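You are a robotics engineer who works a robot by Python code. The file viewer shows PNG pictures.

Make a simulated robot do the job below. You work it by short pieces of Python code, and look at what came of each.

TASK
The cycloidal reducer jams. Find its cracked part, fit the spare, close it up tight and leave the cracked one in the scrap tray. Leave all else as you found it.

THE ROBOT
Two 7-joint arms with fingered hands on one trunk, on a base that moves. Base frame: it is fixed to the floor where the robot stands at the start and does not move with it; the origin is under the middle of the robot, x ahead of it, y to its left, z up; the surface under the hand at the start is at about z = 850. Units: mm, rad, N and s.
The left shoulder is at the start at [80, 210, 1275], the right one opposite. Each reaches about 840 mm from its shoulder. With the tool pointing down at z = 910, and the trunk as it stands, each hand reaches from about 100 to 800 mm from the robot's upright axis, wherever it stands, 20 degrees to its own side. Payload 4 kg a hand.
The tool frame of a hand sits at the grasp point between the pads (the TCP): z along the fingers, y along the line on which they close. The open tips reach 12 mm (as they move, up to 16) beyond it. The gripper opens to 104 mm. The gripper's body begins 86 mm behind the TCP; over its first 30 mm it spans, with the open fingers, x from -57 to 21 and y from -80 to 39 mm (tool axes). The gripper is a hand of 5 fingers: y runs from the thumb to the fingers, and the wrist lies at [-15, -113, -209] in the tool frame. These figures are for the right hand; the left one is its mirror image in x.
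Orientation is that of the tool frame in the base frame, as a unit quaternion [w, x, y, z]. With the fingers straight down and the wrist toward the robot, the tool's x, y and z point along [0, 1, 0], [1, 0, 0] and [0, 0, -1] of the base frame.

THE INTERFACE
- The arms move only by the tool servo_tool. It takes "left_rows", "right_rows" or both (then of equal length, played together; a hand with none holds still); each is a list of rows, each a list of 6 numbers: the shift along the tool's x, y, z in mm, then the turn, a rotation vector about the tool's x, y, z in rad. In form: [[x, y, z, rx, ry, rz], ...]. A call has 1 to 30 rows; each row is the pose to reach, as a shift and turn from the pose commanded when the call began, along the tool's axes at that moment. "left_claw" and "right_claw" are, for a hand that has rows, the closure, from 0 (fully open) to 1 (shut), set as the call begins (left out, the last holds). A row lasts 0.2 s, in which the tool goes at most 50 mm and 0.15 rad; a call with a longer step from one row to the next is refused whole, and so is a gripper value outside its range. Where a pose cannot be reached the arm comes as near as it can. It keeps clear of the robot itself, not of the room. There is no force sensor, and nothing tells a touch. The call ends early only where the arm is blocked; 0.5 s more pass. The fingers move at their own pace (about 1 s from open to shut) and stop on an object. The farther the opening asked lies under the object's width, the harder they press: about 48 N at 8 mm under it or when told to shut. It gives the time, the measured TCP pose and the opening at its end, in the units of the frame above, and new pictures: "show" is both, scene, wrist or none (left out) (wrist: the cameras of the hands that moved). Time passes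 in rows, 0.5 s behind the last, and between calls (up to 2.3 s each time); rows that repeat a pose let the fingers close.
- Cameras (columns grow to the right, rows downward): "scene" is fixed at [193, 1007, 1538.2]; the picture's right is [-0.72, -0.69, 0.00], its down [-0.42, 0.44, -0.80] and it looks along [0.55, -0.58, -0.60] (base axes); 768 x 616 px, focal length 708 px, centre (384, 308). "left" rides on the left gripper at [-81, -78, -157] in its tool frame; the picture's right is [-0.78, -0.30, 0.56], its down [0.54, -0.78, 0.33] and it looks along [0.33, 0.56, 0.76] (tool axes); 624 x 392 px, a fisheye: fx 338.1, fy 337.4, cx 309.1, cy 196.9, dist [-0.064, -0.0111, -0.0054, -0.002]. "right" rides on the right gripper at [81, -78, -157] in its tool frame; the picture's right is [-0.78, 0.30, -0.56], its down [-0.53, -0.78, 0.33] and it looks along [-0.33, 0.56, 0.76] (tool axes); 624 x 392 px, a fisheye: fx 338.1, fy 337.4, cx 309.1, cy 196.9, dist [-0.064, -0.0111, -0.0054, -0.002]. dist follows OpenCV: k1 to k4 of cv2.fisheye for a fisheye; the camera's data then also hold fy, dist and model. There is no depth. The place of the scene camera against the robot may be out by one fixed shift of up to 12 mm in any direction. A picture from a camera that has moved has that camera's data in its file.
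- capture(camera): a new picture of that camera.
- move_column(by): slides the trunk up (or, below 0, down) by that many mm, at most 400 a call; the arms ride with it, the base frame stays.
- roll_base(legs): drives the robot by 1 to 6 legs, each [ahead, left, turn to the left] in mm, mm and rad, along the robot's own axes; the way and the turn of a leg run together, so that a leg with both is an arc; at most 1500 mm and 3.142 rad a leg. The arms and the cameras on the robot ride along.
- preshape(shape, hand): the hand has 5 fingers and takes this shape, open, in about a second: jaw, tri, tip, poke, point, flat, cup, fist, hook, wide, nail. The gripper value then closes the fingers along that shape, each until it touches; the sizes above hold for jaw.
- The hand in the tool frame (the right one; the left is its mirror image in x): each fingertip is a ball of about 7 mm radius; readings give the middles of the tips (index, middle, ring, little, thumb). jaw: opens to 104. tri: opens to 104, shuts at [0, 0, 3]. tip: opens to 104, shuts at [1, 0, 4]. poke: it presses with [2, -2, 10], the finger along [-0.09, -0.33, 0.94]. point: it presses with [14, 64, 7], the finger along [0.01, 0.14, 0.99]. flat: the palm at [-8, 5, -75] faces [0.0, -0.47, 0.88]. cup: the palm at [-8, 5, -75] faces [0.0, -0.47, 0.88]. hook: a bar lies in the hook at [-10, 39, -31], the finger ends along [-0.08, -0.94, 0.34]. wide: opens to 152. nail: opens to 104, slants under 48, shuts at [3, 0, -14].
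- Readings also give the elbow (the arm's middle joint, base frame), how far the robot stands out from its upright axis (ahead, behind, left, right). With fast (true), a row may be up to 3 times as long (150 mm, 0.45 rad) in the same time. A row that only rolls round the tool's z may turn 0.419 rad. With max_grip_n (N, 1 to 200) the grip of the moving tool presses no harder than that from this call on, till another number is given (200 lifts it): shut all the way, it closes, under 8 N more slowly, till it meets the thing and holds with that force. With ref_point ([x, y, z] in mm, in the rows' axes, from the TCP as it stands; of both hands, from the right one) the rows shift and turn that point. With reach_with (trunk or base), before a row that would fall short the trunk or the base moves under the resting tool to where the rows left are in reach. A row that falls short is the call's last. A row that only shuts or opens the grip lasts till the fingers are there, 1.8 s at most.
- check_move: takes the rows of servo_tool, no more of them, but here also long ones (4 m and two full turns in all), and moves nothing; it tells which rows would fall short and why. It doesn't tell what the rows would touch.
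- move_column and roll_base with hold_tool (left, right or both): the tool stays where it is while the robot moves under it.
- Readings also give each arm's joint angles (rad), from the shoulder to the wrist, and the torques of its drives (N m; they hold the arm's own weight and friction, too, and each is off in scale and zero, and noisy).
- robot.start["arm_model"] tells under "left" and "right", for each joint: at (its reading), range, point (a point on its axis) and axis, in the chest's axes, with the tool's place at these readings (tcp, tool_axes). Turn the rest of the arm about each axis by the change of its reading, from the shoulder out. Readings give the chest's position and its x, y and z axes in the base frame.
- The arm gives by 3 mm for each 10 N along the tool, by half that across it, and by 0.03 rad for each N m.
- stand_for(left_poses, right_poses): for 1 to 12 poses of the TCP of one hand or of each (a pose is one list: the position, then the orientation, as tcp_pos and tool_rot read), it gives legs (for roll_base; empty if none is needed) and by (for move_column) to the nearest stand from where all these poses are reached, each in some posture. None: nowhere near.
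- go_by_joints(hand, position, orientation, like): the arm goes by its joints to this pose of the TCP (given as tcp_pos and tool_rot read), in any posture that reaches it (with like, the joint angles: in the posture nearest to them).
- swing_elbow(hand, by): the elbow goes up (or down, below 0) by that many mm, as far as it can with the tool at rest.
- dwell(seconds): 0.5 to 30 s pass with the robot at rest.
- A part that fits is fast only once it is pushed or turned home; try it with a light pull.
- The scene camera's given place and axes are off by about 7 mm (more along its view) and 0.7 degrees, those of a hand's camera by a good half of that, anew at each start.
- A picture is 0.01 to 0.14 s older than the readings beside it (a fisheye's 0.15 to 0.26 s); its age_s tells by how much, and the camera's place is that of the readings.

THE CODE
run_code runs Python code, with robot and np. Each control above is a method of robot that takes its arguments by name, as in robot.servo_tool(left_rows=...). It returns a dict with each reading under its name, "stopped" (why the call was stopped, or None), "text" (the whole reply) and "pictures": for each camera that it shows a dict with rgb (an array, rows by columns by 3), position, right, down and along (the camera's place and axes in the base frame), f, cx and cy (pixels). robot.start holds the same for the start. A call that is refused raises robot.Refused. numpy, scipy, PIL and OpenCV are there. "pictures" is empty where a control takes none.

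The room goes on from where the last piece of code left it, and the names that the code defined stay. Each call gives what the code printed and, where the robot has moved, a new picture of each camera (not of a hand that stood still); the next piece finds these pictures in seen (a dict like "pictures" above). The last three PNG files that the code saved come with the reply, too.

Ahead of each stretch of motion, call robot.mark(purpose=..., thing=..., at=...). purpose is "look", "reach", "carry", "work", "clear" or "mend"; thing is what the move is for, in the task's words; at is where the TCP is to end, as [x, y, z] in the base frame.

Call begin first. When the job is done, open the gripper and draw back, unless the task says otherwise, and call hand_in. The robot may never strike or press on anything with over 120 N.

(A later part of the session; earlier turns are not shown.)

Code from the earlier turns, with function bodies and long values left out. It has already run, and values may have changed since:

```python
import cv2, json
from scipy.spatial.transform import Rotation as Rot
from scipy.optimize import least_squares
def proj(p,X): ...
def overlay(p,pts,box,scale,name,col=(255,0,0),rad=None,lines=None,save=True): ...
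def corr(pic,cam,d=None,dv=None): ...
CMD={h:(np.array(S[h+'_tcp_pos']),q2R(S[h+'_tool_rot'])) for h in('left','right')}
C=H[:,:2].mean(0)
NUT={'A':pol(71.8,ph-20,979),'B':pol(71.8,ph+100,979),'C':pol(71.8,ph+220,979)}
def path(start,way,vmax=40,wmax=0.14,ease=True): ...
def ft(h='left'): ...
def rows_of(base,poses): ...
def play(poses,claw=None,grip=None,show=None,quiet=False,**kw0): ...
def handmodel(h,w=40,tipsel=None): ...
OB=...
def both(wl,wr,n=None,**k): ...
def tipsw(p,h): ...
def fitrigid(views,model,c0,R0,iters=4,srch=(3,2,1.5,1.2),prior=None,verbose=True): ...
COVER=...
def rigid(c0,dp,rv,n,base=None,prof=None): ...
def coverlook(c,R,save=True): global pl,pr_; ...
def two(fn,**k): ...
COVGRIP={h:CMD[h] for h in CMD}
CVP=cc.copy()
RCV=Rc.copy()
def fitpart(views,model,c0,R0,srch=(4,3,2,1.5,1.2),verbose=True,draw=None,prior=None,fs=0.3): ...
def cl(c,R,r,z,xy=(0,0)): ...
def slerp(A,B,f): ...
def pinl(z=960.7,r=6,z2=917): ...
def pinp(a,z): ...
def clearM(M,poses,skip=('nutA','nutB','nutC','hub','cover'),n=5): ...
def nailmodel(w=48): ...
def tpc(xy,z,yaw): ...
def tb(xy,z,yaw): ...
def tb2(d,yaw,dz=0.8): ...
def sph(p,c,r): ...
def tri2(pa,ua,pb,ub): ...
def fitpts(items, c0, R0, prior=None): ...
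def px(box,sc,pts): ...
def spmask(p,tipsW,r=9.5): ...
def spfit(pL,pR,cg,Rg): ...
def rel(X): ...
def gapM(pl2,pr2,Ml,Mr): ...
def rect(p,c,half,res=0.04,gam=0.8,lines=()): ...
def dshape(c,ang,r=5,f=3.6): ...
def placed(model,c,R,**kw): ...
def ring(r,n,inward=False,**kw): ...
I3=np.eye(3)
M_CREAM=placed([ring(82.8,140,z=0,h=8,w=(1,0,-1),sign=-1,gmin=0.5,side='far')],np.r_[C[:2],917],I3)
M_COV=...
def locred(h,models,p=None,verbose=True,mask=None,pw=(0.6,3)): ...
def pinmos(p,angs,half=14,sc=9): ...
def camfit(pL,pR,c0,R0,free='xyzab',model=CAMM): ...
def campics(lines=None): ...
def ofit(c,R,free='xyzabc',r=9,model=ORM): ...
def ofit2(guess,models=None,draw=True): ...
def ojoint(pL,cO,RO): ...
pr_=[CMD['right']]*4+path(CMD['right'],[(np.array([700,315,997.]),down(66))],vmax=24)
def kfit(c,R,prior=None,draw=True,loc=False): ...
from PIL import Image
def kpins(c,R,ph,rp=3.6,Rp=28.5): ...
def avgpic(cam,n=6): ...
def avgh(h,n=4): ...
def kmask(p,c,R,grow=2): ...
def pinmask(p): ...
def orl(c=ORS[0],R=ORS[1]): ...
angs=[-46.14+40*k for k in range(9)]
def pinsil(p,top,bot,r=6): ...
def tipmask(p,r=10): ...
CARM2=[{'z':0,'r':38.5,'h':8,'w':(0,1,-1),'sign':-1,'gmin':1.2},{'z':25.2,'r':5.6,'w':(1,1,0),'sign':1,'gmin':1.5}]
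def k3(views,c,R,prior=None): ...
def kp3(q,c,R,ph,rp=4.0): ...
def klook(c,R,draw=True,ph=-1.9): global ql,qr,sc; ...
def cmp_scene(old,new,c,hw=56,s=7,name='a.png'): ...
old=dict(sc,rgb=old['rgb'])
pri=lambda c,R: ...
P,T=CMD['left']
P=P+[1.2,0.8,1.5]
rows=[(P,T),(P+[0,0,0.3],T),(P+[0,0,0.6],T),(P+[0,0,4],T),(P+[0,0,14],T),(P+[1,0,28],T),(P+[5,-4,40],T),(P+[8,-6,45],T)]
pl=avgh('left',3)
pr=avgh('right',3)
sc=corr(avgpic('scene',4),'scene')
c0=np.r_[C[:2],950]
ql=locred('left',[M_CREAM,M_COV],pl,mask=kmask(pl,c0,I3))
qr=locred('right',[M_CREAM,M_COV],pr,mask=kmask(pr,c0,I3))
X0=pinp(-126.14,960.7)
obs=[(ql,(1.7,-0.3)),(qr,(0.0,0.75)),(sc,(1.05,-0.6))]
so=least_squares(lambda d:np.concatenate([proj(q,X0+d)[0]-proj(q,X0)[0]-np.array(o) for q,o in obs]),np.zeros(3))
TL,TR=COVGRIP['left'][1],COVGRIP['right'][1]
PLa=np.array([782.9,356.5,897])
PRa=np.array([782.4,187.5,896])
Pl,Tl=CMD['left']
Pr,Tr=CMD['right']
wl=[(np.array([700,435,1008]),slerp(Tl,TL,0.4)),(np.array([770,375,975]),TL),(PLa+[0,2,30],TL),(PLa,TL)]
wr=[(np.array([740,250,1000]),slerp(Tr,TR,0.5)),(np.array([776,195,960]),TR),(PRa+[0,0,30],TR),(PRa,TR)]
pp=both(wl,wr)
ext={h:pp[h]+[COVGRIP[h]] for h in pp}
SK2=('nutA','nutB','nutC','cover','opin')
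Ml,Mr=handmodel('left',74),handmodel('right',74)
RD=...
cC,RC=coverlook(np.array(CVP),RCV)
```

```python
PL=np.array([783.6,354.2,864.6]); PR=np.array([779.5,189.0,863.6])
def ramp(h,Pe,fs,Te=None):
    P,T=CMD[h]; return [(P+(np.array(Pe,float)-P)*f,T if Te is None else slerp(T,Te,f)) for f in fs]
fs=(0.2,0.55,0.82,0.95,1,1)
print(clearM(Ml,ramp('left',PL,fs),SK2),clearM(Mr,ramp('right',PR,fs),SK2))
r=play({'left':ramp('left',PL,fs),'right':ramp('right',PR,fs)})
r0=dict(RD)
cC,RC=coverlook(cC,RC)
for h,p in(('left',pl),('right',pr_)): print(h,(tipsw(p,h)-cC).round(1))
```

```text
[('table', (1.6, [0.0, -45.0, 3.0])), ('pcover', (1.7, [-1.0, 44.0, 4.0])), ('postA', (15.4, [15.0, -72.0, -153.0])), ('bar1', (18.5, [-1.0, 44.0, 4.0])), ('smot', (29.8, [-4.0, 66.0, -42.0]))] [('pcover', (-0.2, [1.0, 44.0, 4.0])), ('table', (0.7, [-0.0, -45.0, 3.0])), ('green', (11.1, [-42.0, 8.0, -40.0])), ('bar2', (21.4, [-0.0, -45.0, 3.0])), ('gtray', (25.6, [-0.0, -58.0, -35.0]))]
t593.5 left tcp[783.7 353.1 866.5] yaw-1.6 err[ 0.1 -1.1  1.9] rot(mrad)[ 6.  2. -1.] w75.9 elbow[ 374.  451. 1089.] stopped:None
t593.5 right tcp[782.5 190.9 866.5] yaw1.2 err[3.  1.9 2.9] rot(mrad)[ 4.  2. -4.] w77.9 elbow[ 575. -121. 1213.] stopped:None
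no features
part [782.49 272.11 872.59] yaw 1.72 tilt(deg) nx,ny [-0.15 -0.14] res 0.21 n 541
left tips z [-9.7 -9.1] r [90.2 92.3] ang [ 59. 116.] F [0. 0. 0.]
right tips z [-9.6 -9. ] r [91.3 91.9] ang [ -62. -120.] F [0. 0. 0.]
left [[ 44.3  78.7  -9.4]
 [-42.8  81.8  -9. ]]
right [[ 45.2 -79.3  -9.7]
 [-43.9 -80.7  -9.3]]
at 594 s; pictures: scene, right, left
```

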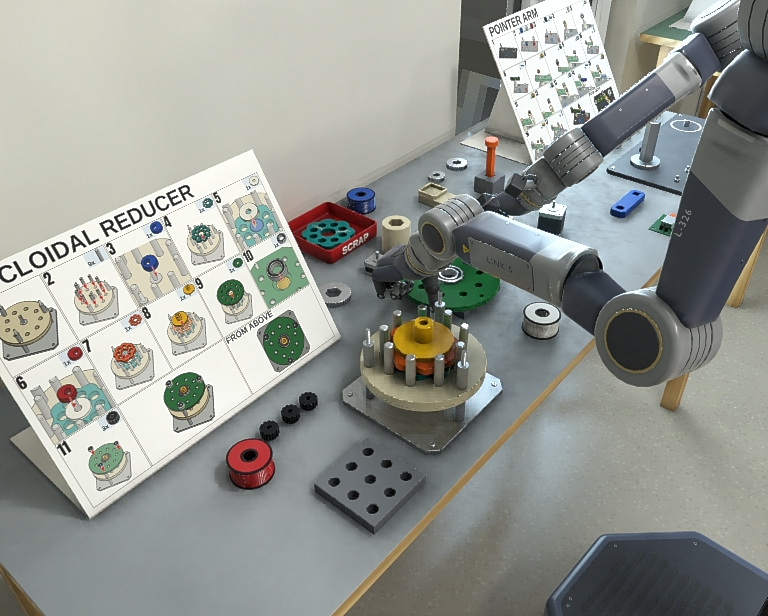

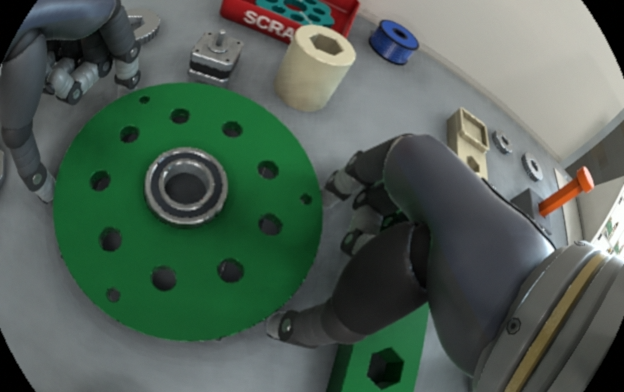

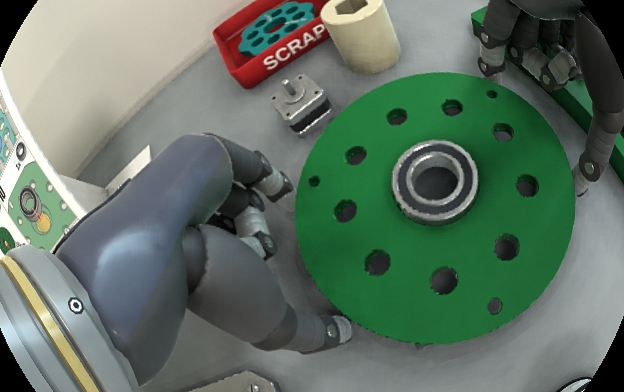

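```python
PL=np.array([783.6,345.2,862.8]); PR=np.array([779.5,198.2,861.9])
def rr(h,P1):
    P,T=CMD[h]; s=1 if h=='left' else -1
    return [(P+(P1-P)*np.array([f,f,min(1,f*2.5)]),T) for f in(0.2,0.45,0.7,0.9,1,1)]
r=play({'left':rr('left',PL),'right':rr('right',PR)})
cC,RC=coverlook(cC,RC)
robot.mark(purpose='carry',thing='green cover',at=[649,556,953])
def lift(h):
    P,T=CMD[h]; s=-1 if h=='left' else 1
    return [(P+[0,s*a,z],T) for a,z in((0.7,1),(1.5,3),(1.5,6),(1.5,10),(1.5,14),(1.5,14))]
r=two(lift)
cC,RC=coverlook(cC+[0,0,11],RC)
```

```text
t595.2 left tcp[783.8 347.9 866.2] yaw-1.2 err[0.2 2.7 3.4] rot(mrad)[7. 1. 5.] w68.8 elbow[ 374.  450. 1089.] stopped:None
t595.2 right tcp[783.7 198.6 864.4] yaw1.1 err[4.2 0.4 2.5] rot(mrad)[ 3.  4. -7.] w75.9 elbow[ 576. -111. 1213.] stopped:None
no features
part [782.27 272.91 872.22] yaw 2.42 tilt(deg) nx,ny [-0.08 -0.5 ] res 0.17 n 533
left tips z [-12.8 -12.1] r [86.7 88. ] ang [ 57. 116.] F [-0.9 -5.4  1.7]
right tips z [-11.3 -10. ] r [85.5 89.5] ang [ -62. -121.] F [-0.6  4.2  2.7]
t596.9 left tcp[783.3 346.4 879.1] yaw-1.2 err[-0.3  2.7  2.3] rot(mrad)[9. 2. 6.] w69.4 elbow[ 371.  450. 1090.] stopped:None
t596.9 right tcp[783.8 198.6 879.2] yaw1.1 err[ 4.3 -1.1  3.3] rot(mrad)[ 1.  5. -7.] w72.3 elbow[ 580. -112. 1217.] stopped:None
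part [781.42 273.04 885.84] yaw 2.32 tilt(deg) nx,ny [-0.32  0.6 ] res 0.20 n 522
left tips z [-12.3 -10.3] r [85.8 87.6] ang [ 57. 116.] F [-1.8 -7.4  2.6]
right tips z [-11.9 -11.3] r [86.3 88.5] ang [ -62. -120.] F [-0.4  6.5  3.3]
at 597 s; pictures: scene, right, left
```

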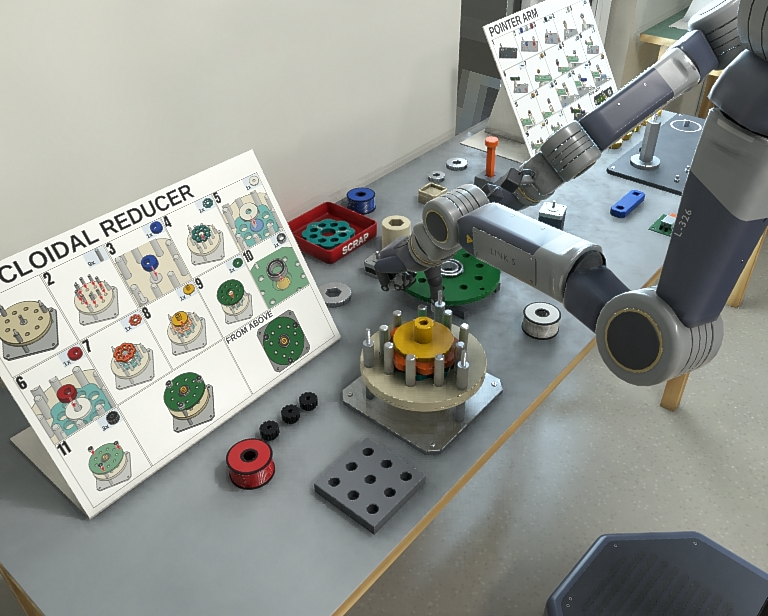

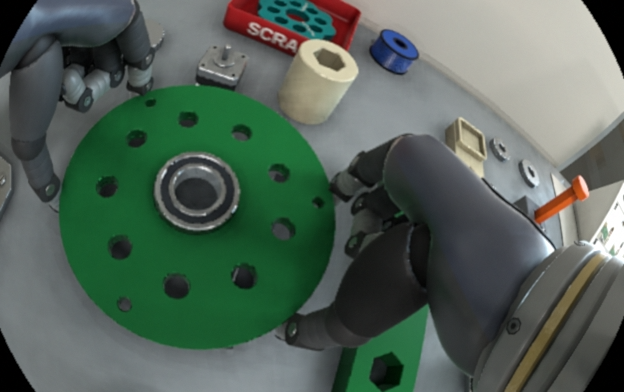

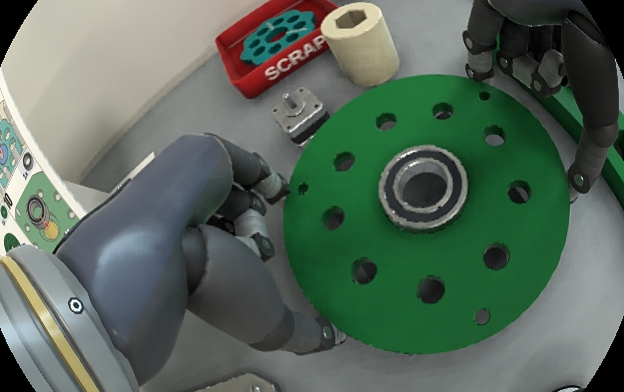

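```python
def rigidpath(c0,way,vmax=20):
    """way: (shift, rotvec) of the held part from here"""
    ps=path((np.zeros(3),np.eye(3)),[(np.array(w,float),Rot.from_rotvec(rv).as_matrix()) for w,rv in way],vmax=vmax)
    return {h:[(c0+R@(CMD[h][0]-c0)+d,R@CMD[h][1]) for d,R in ps] for h in('left','right')}
dC=np.r_[C[:2],993]-cC; a=np.radians(-2.3)
way=[((0,0,45),(0,0,0)),((-6,10,95),(0,0,0)),((-25,38,118),(0,0,a*0.15)),((dC[0]+9,dC[1]-14,118),(0,0,a)),(dC,(0,0,a))]
pp=rigidpath(cC,way); print(len(pp['left']))
print(clearM(Ml,pp['left'],SK2+('pcover','pbear','table')),clearM(Mr,pp['right'],SK2+('pcover','pbear','table')))
r=play({h:pp[h]+[pp[h][-1]] for h in pp})
cC,RC=coverlook(np.r_[C[:2],993],I3)
```

```text
19
[('postB', (2.8, [-1.0, 44.0, 4.0])), ('hub', (7.1, [0.0, -45.0, 3.0])), ('postA', (11.4, [0.0, -45.0, 3.0])), ('bar1', (18.5, [-1.0, 44.0, 4.0])), ('pins', (21.5, [0.0, -45.0, 3.0]))] [('postA', (3.6, [1.0, 44.0, 4.0])), ('bar2', (19.0, [-0.0, -45.0, 3.0])), ('pins', (25.8, [-0.0, -45.0, 3.0])), ('green', (33.0, [-42.0, 8.0, -40.0])), ('gtray', (42.3, [-0.0, -54.0, -20.0]))]
t601.4 left tcp[653.2 557.4 985.9] yaw-3.3 err[-0.03  2.46  1.94] rot(mrad)[9. 2. 9.] w74.8 elbow[ 323.  437. 1088.] stopped:None
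t601.4 right tcp[647.4 410.5 984.8] yaw-1.0 err[ 4.04 -0.72  1.74] rot(mrad)[-3.  2. -3.] w74.5 elbow[ 586.   61. 1252.] stopped:None
part [647.55 484.32 994.41] yaw 0.43 tilt(deg) nx,ny [-0.38 -0.14] res 0.11 n 510
left tips z [-13.  -11.2] r [86.3 87.3] ang [ 57. 116.] F [  0.2 -10.8   2. ]
right tips z [-13.6 -12.7] r [85.8 86.9] ang [ -61. -120.] F [1.3 6.6 4. ]
at 601 s; pictures: scene, right, left
```

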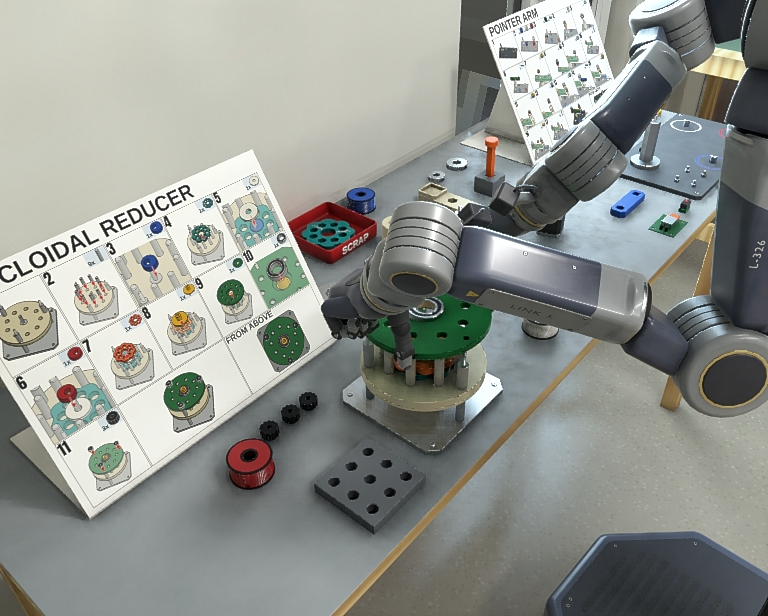

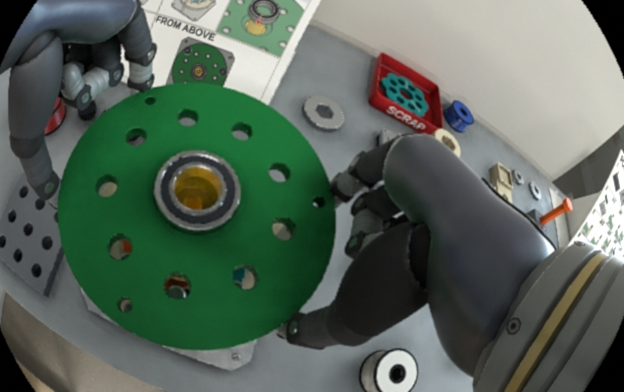

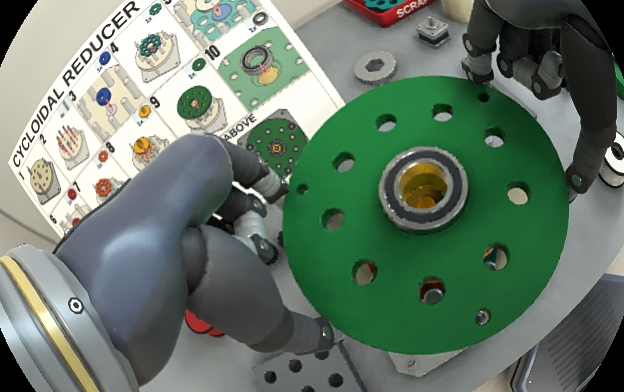

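```python
print([(np.round(m[0],2).tolist(),m[1]) for m in COVER])
for k in NUT: print(k,NUT[k],np.degrees(np.arctan2(*(NUT[k][:2]-C[:2])[::-1])),np.linalg.norm(NUT[k][:2]-C[:2]))
def covl(c,R,th=9.3):
    L=[cl(c+R@np.array(m[0],float),R,m[1],0) for m in COVER]
    return L
def studl(z=974,r=2.5): return [cl(np.r_[NUT[k][:2],z],I3,r,0) for k in NUT]
hubc=np.r_[C[:2]+[0,0.7],975.2]
sc=corr(avgpic('scene',4),'scene')
cs,Rs=fitrigid([sc],COVER,cC,RC,prior=lambda c,R:np.r_[R[:2,2]*100,(c[2]-cC[2])*0.5])
ims=[]
for q in(pl,pr_):
    u,v=proj(q,cC)[0].astype(int)
    a=overlay(q,None,(u-150,v-140,u+150,v+160),3,'x',lines=covl(cC,RC),save=False,col=(255,0,0))
    q2=dict(q); b=overlay(q,None,(u-150,v-140,u+150,v+160),3,'x',lines=studl()+pinl(z2=None,r=4.9)+[cl(hubc,I3,5.6,0),cl(hubc,I3,12,0)],save=False,col=(0,255,255))
    ims.append(np.vstack([a,b]))
Image.fromarray(np.hstack(ims)).save('a.png')
u,v=proj(sc,cC-[0,0,20])[0].astype(int)
overlay(sc,None,(u-80,v-60,u+80,v+60),8,'b.png',lines=covl(cC,RC)+studl())
```

```text
[([36.03, -37.49, 0.0], 6.5), ([3.5, -51.88, 0.0], 6.5), ([-30.67, -41.99, 0.0], 6.5), ([-50.49, -12.46, 0.0], 6.5), ([-46.68, 22.91, 0.0], 6.5), ([-21.03, 47.56, 0.0], 6.5), ([14.46, 49.95, 0.0], 6.5), ([43.18, 28.97, 0.0], 6.5), ([51.7, -5.56, 0.0], 6.5), ([0, 0, 0], 82.8)]
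A [677.34 418.58 978.08] -66.14076466272859 72.00000000000001
B [690.68 542.57 978.08] 53.8592353372714 72.0
C [576.63 492.12 978.08] 173.85923533727143 72.00000000000001
part [650.34 480.49 990.74] yaw 0.17 tilt(deg) nx,ny [-0.14 -0.08] res 0.09 n 127
at 601 s; pictures: a.png, b.png
```

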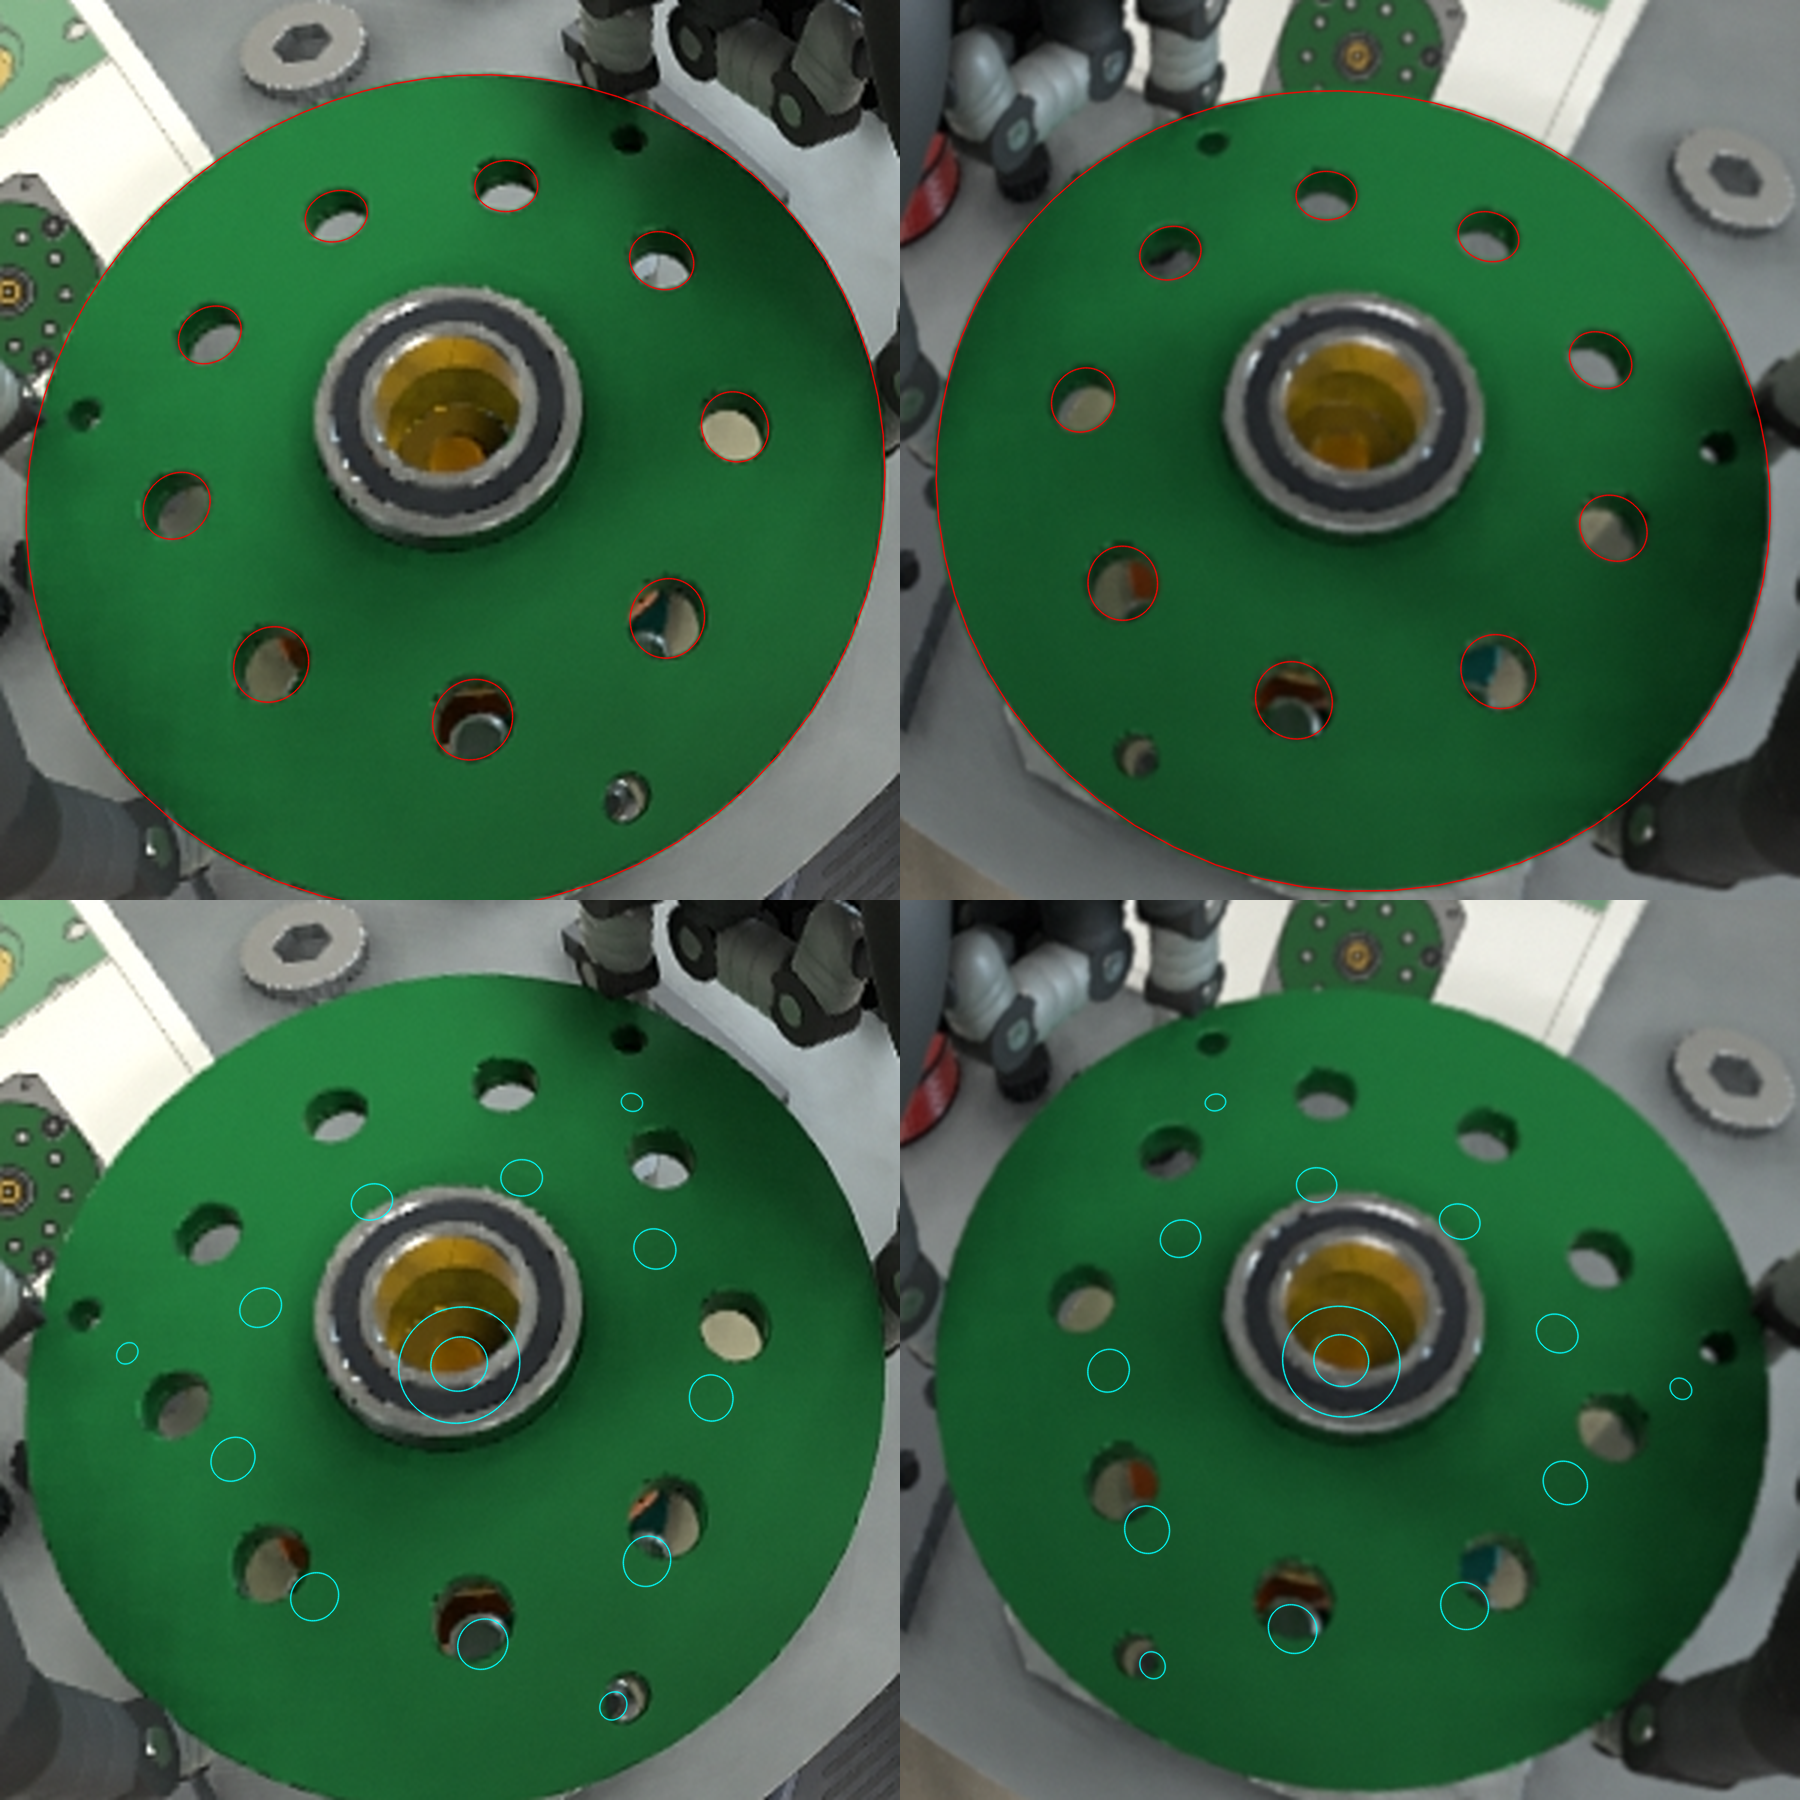

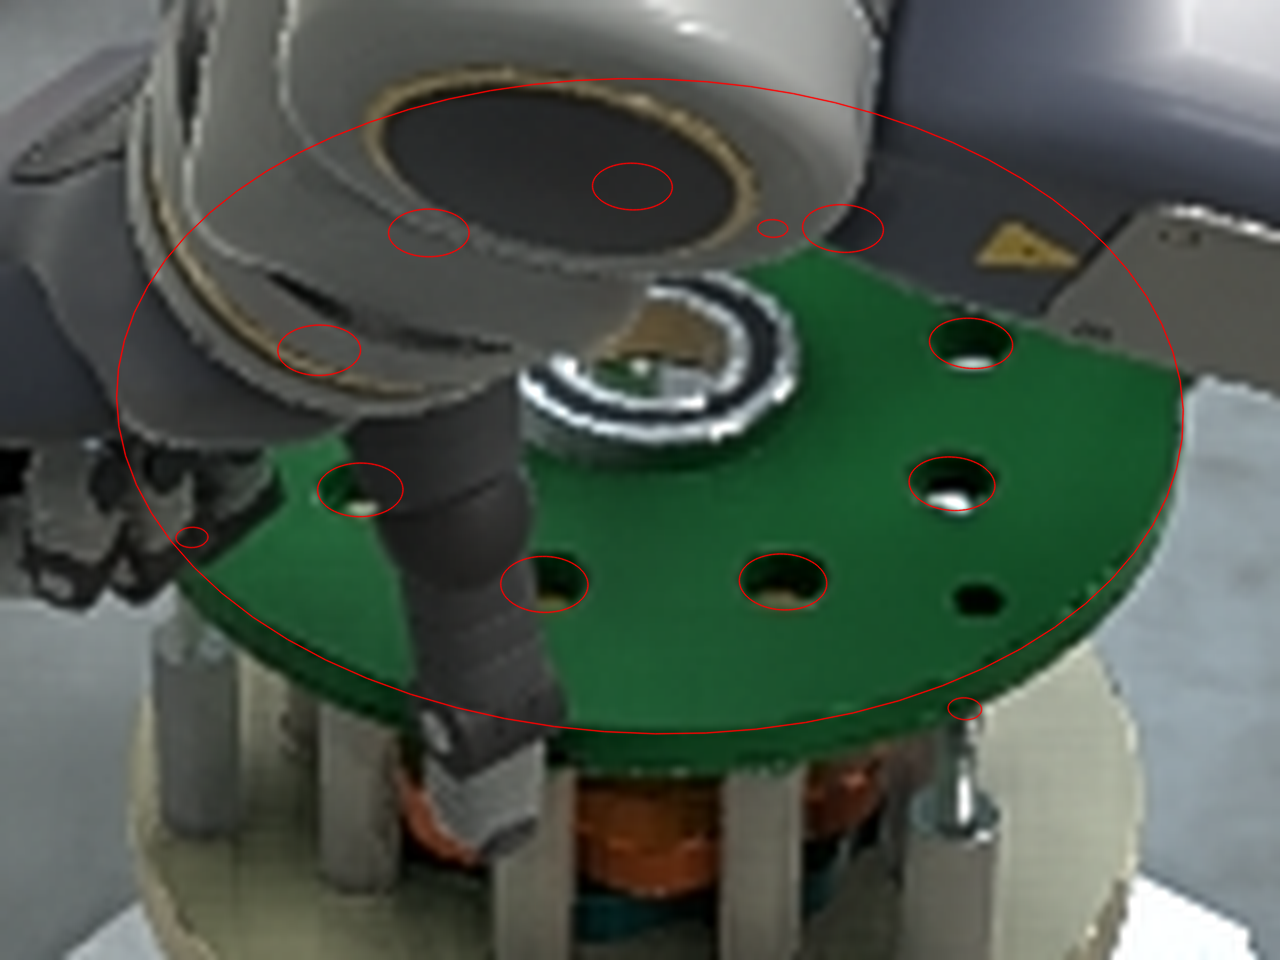

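```python
pp=rigid(cC,(1.3,-0.1,-8.5),(0,np.radians(0.25),np.radians(-0.3)),0,prof=(0.25,0.6,0.9,1,1))
r=play(pp)
def cvlook(c,R,half=(26,24)):
    global sc
    c,R=coverlook(c,R)
    sc=corr(avgpic('scene',3),'scene')
    cs,Rs=fitrigid([sc],COVER,c,R,prior=lambda c2,R2:np.r_[(R2[:2,2]-R[:2,2])*100,(c2[2]-c[2])*5],verbose=False)
    print('scene',cs.round(2),'yaw %.2f'%np.degrees(np.arctan2(Rs[1,0],Rs[0,0])),'lateral %.2f'%((cs[:2]-C[:2])@[0.757,0.653]))
    ims=[]
    hl=[cl(c+R@np.r_[NUT[k][:2]-C[:2],0],R,3.5,0) for k in NUT]
    for q in(pl,pr_):
        row=[]
        for X in(hubc,np.r_[NUT['C'][:2],974],pinp(193.86,960.7),pinp(233.86,960.7),np.r_[NUT['A'][:2],974],np.r_[NUT['B'][:2],974]):
            hw=36 if X is hubc else 18
            u,v=proj(q,X)[0].astype(int); box=(u-hw,v-hw,u+hw,v+hw)
            a=overlay(q,None,box,300/(2*hw),'x',lines=studl()+pinl(z2=None,r=4.9)+[cl(hubc,I3,5.6,0),cl(hubc,I3,12,0)]+hl,save=False,col=(0,255,255))
            b=overlay(q,None,box,300/(2*hw),'x',save=False)
            row.append(np.vstack([cv2.resize(a,(300,300)),cv2.resize(b,(300,300))]))
        ims.append(np.hstack(row))
    im=np.vstack(ims); Image.fromarray((255*(im/255.)**0.75).astype(np.uint8)).save('a.png')
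    u,v=proj(sc,c-[0,0,15])[0].astype(int)
    overlay(sc,None,(u-80,v-45,u+80,v+55),8,'b.png',lines=covl(c,R)+studl())
    return c,R
cC,RC=cvlook(cC+[1.3,0,-8.5],RC)
```

```text
t602.9 left tcp[654.7 558.  977.7] yaw-3.8 err[-0.16  3.19  2.27] rot(mrad)[6. 5. 5.] w69.9 elbow[ 321.  438. 1084.] stopped:None
t602.9 right tcp[649.2 411.9 977.6] yaw-1.3 err[4.97 0.76 3.02] rot(mrad)[-1.  3. -4.] w71.9 elbow[ 586.   62. 1246.] stopped:None
part [648.26 484.44 985.96] yaw 0.08 tilt(deg) nx,ny [0.04 0.06] res 0.11 n 523
left tips z [-13.5 -11. ] r [85.  87.4] ang [ 57. 116.] F [  0.1 -11.3   2.4]
right tips z [-13.1 -13.2] r [85.7 88.8] ang [ -61. -120.] F [1.  6.8 4. ]
scene [648.84 483.18 985.96] yaw 0.02 lateral -0.34
at 603 s; pictures: scene, right, left, a.png, b.png
```

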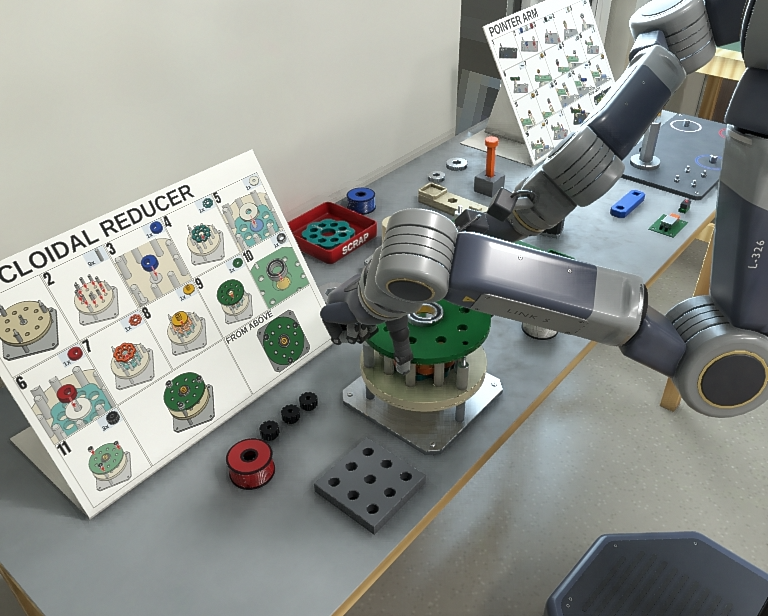

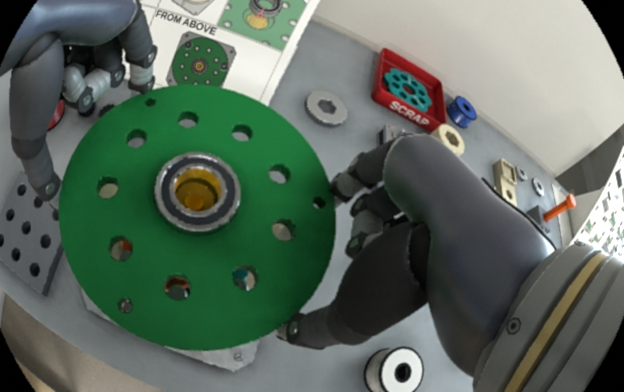

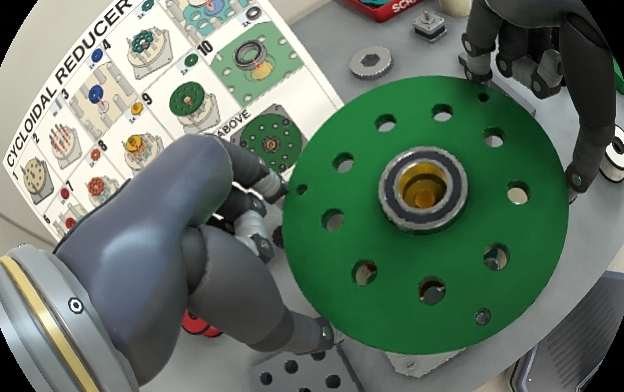

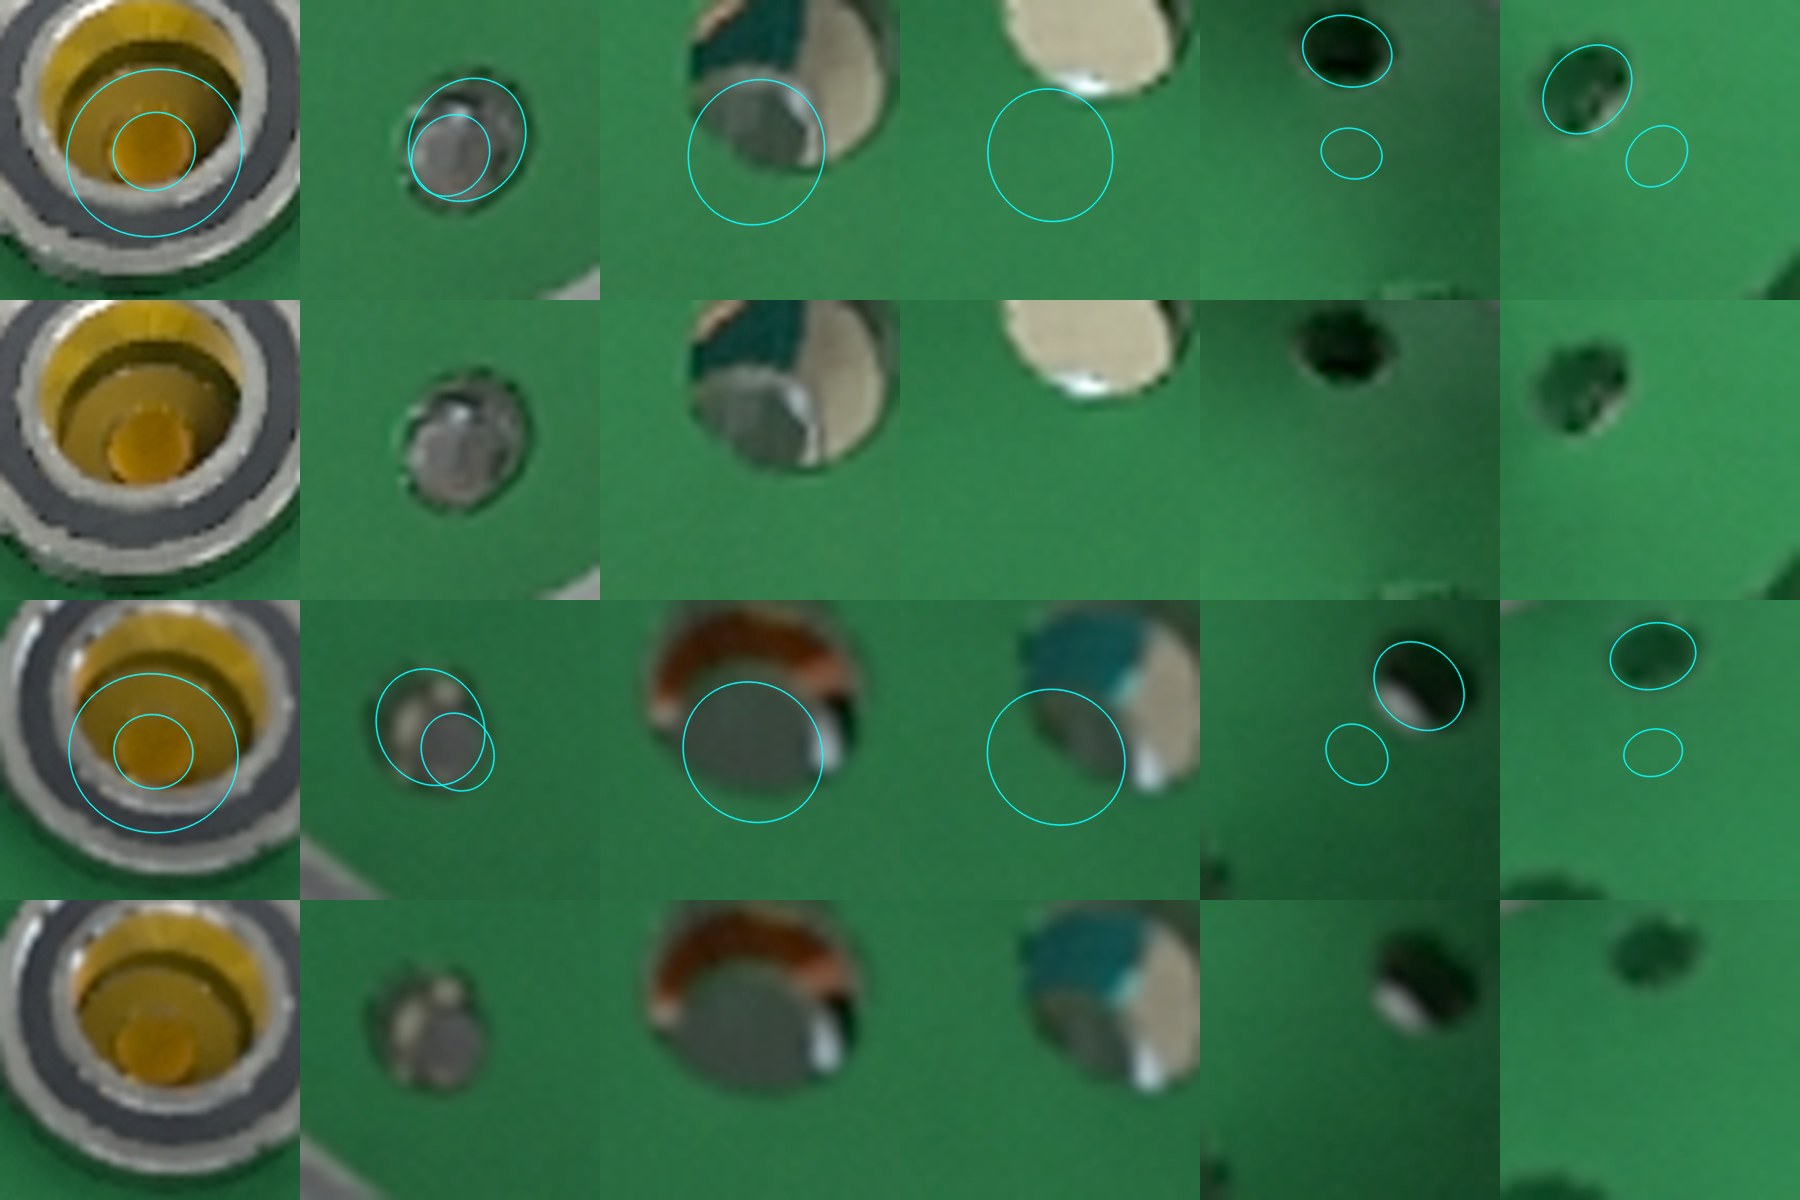

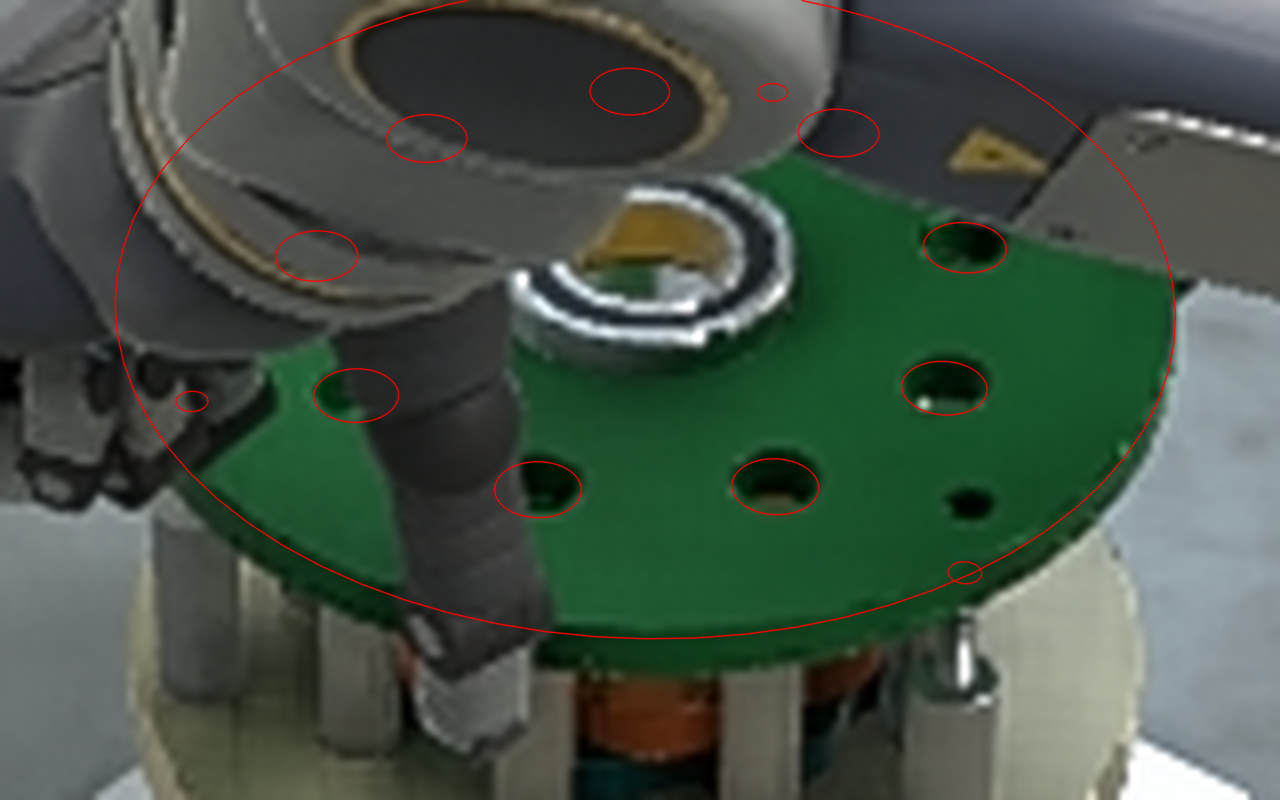

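```python
r0=dict(RD)
pp=rigid(cC,(0.3,-0.2,-13),(0,0,0),0,prof=(0.12,0.3,0.5,0.7,0.88,1,1))
r=play(pp)
cC,RC=cvlook(cC+[0.3,0,-13],RC)
```

```text
t604.8 left tcp[653.7 557.  965.6] yaw-4.0 err[-1.46  2.39  3.17] rot(mrad)[4. 5. 1.] w66.7 elbow[ 319.  432. 1083.] stopped:None
t604.8 right tcp[648.8 412.2 964.7] yaw-1.2 err[4.27 1.26 3.12] rot(mrad)[ 1.  2. -1.] w66.7 elbow[ 582.   66. 1240.] stopped:None
part [648.39 484.3  971.11] yaw 0.26 tilt(deg) nx,ny [ 0.92 -0.24] res 0.16 n 520
left tips z [-10.1  -8.9] r [84.3 84.5] ang [ 56. 115.] F [-0.3  3.2 -0.6]
right tips z [-10.  -10.4] r [84.3 85.1] ang [ -61. -120.] F [-0.6 -4.2  1.1]
scene [648.49 484.67 971.11] yaw 1.08 lateral 0.37
at 605 s; pictures: scene, right, left, a.png, b.png
```

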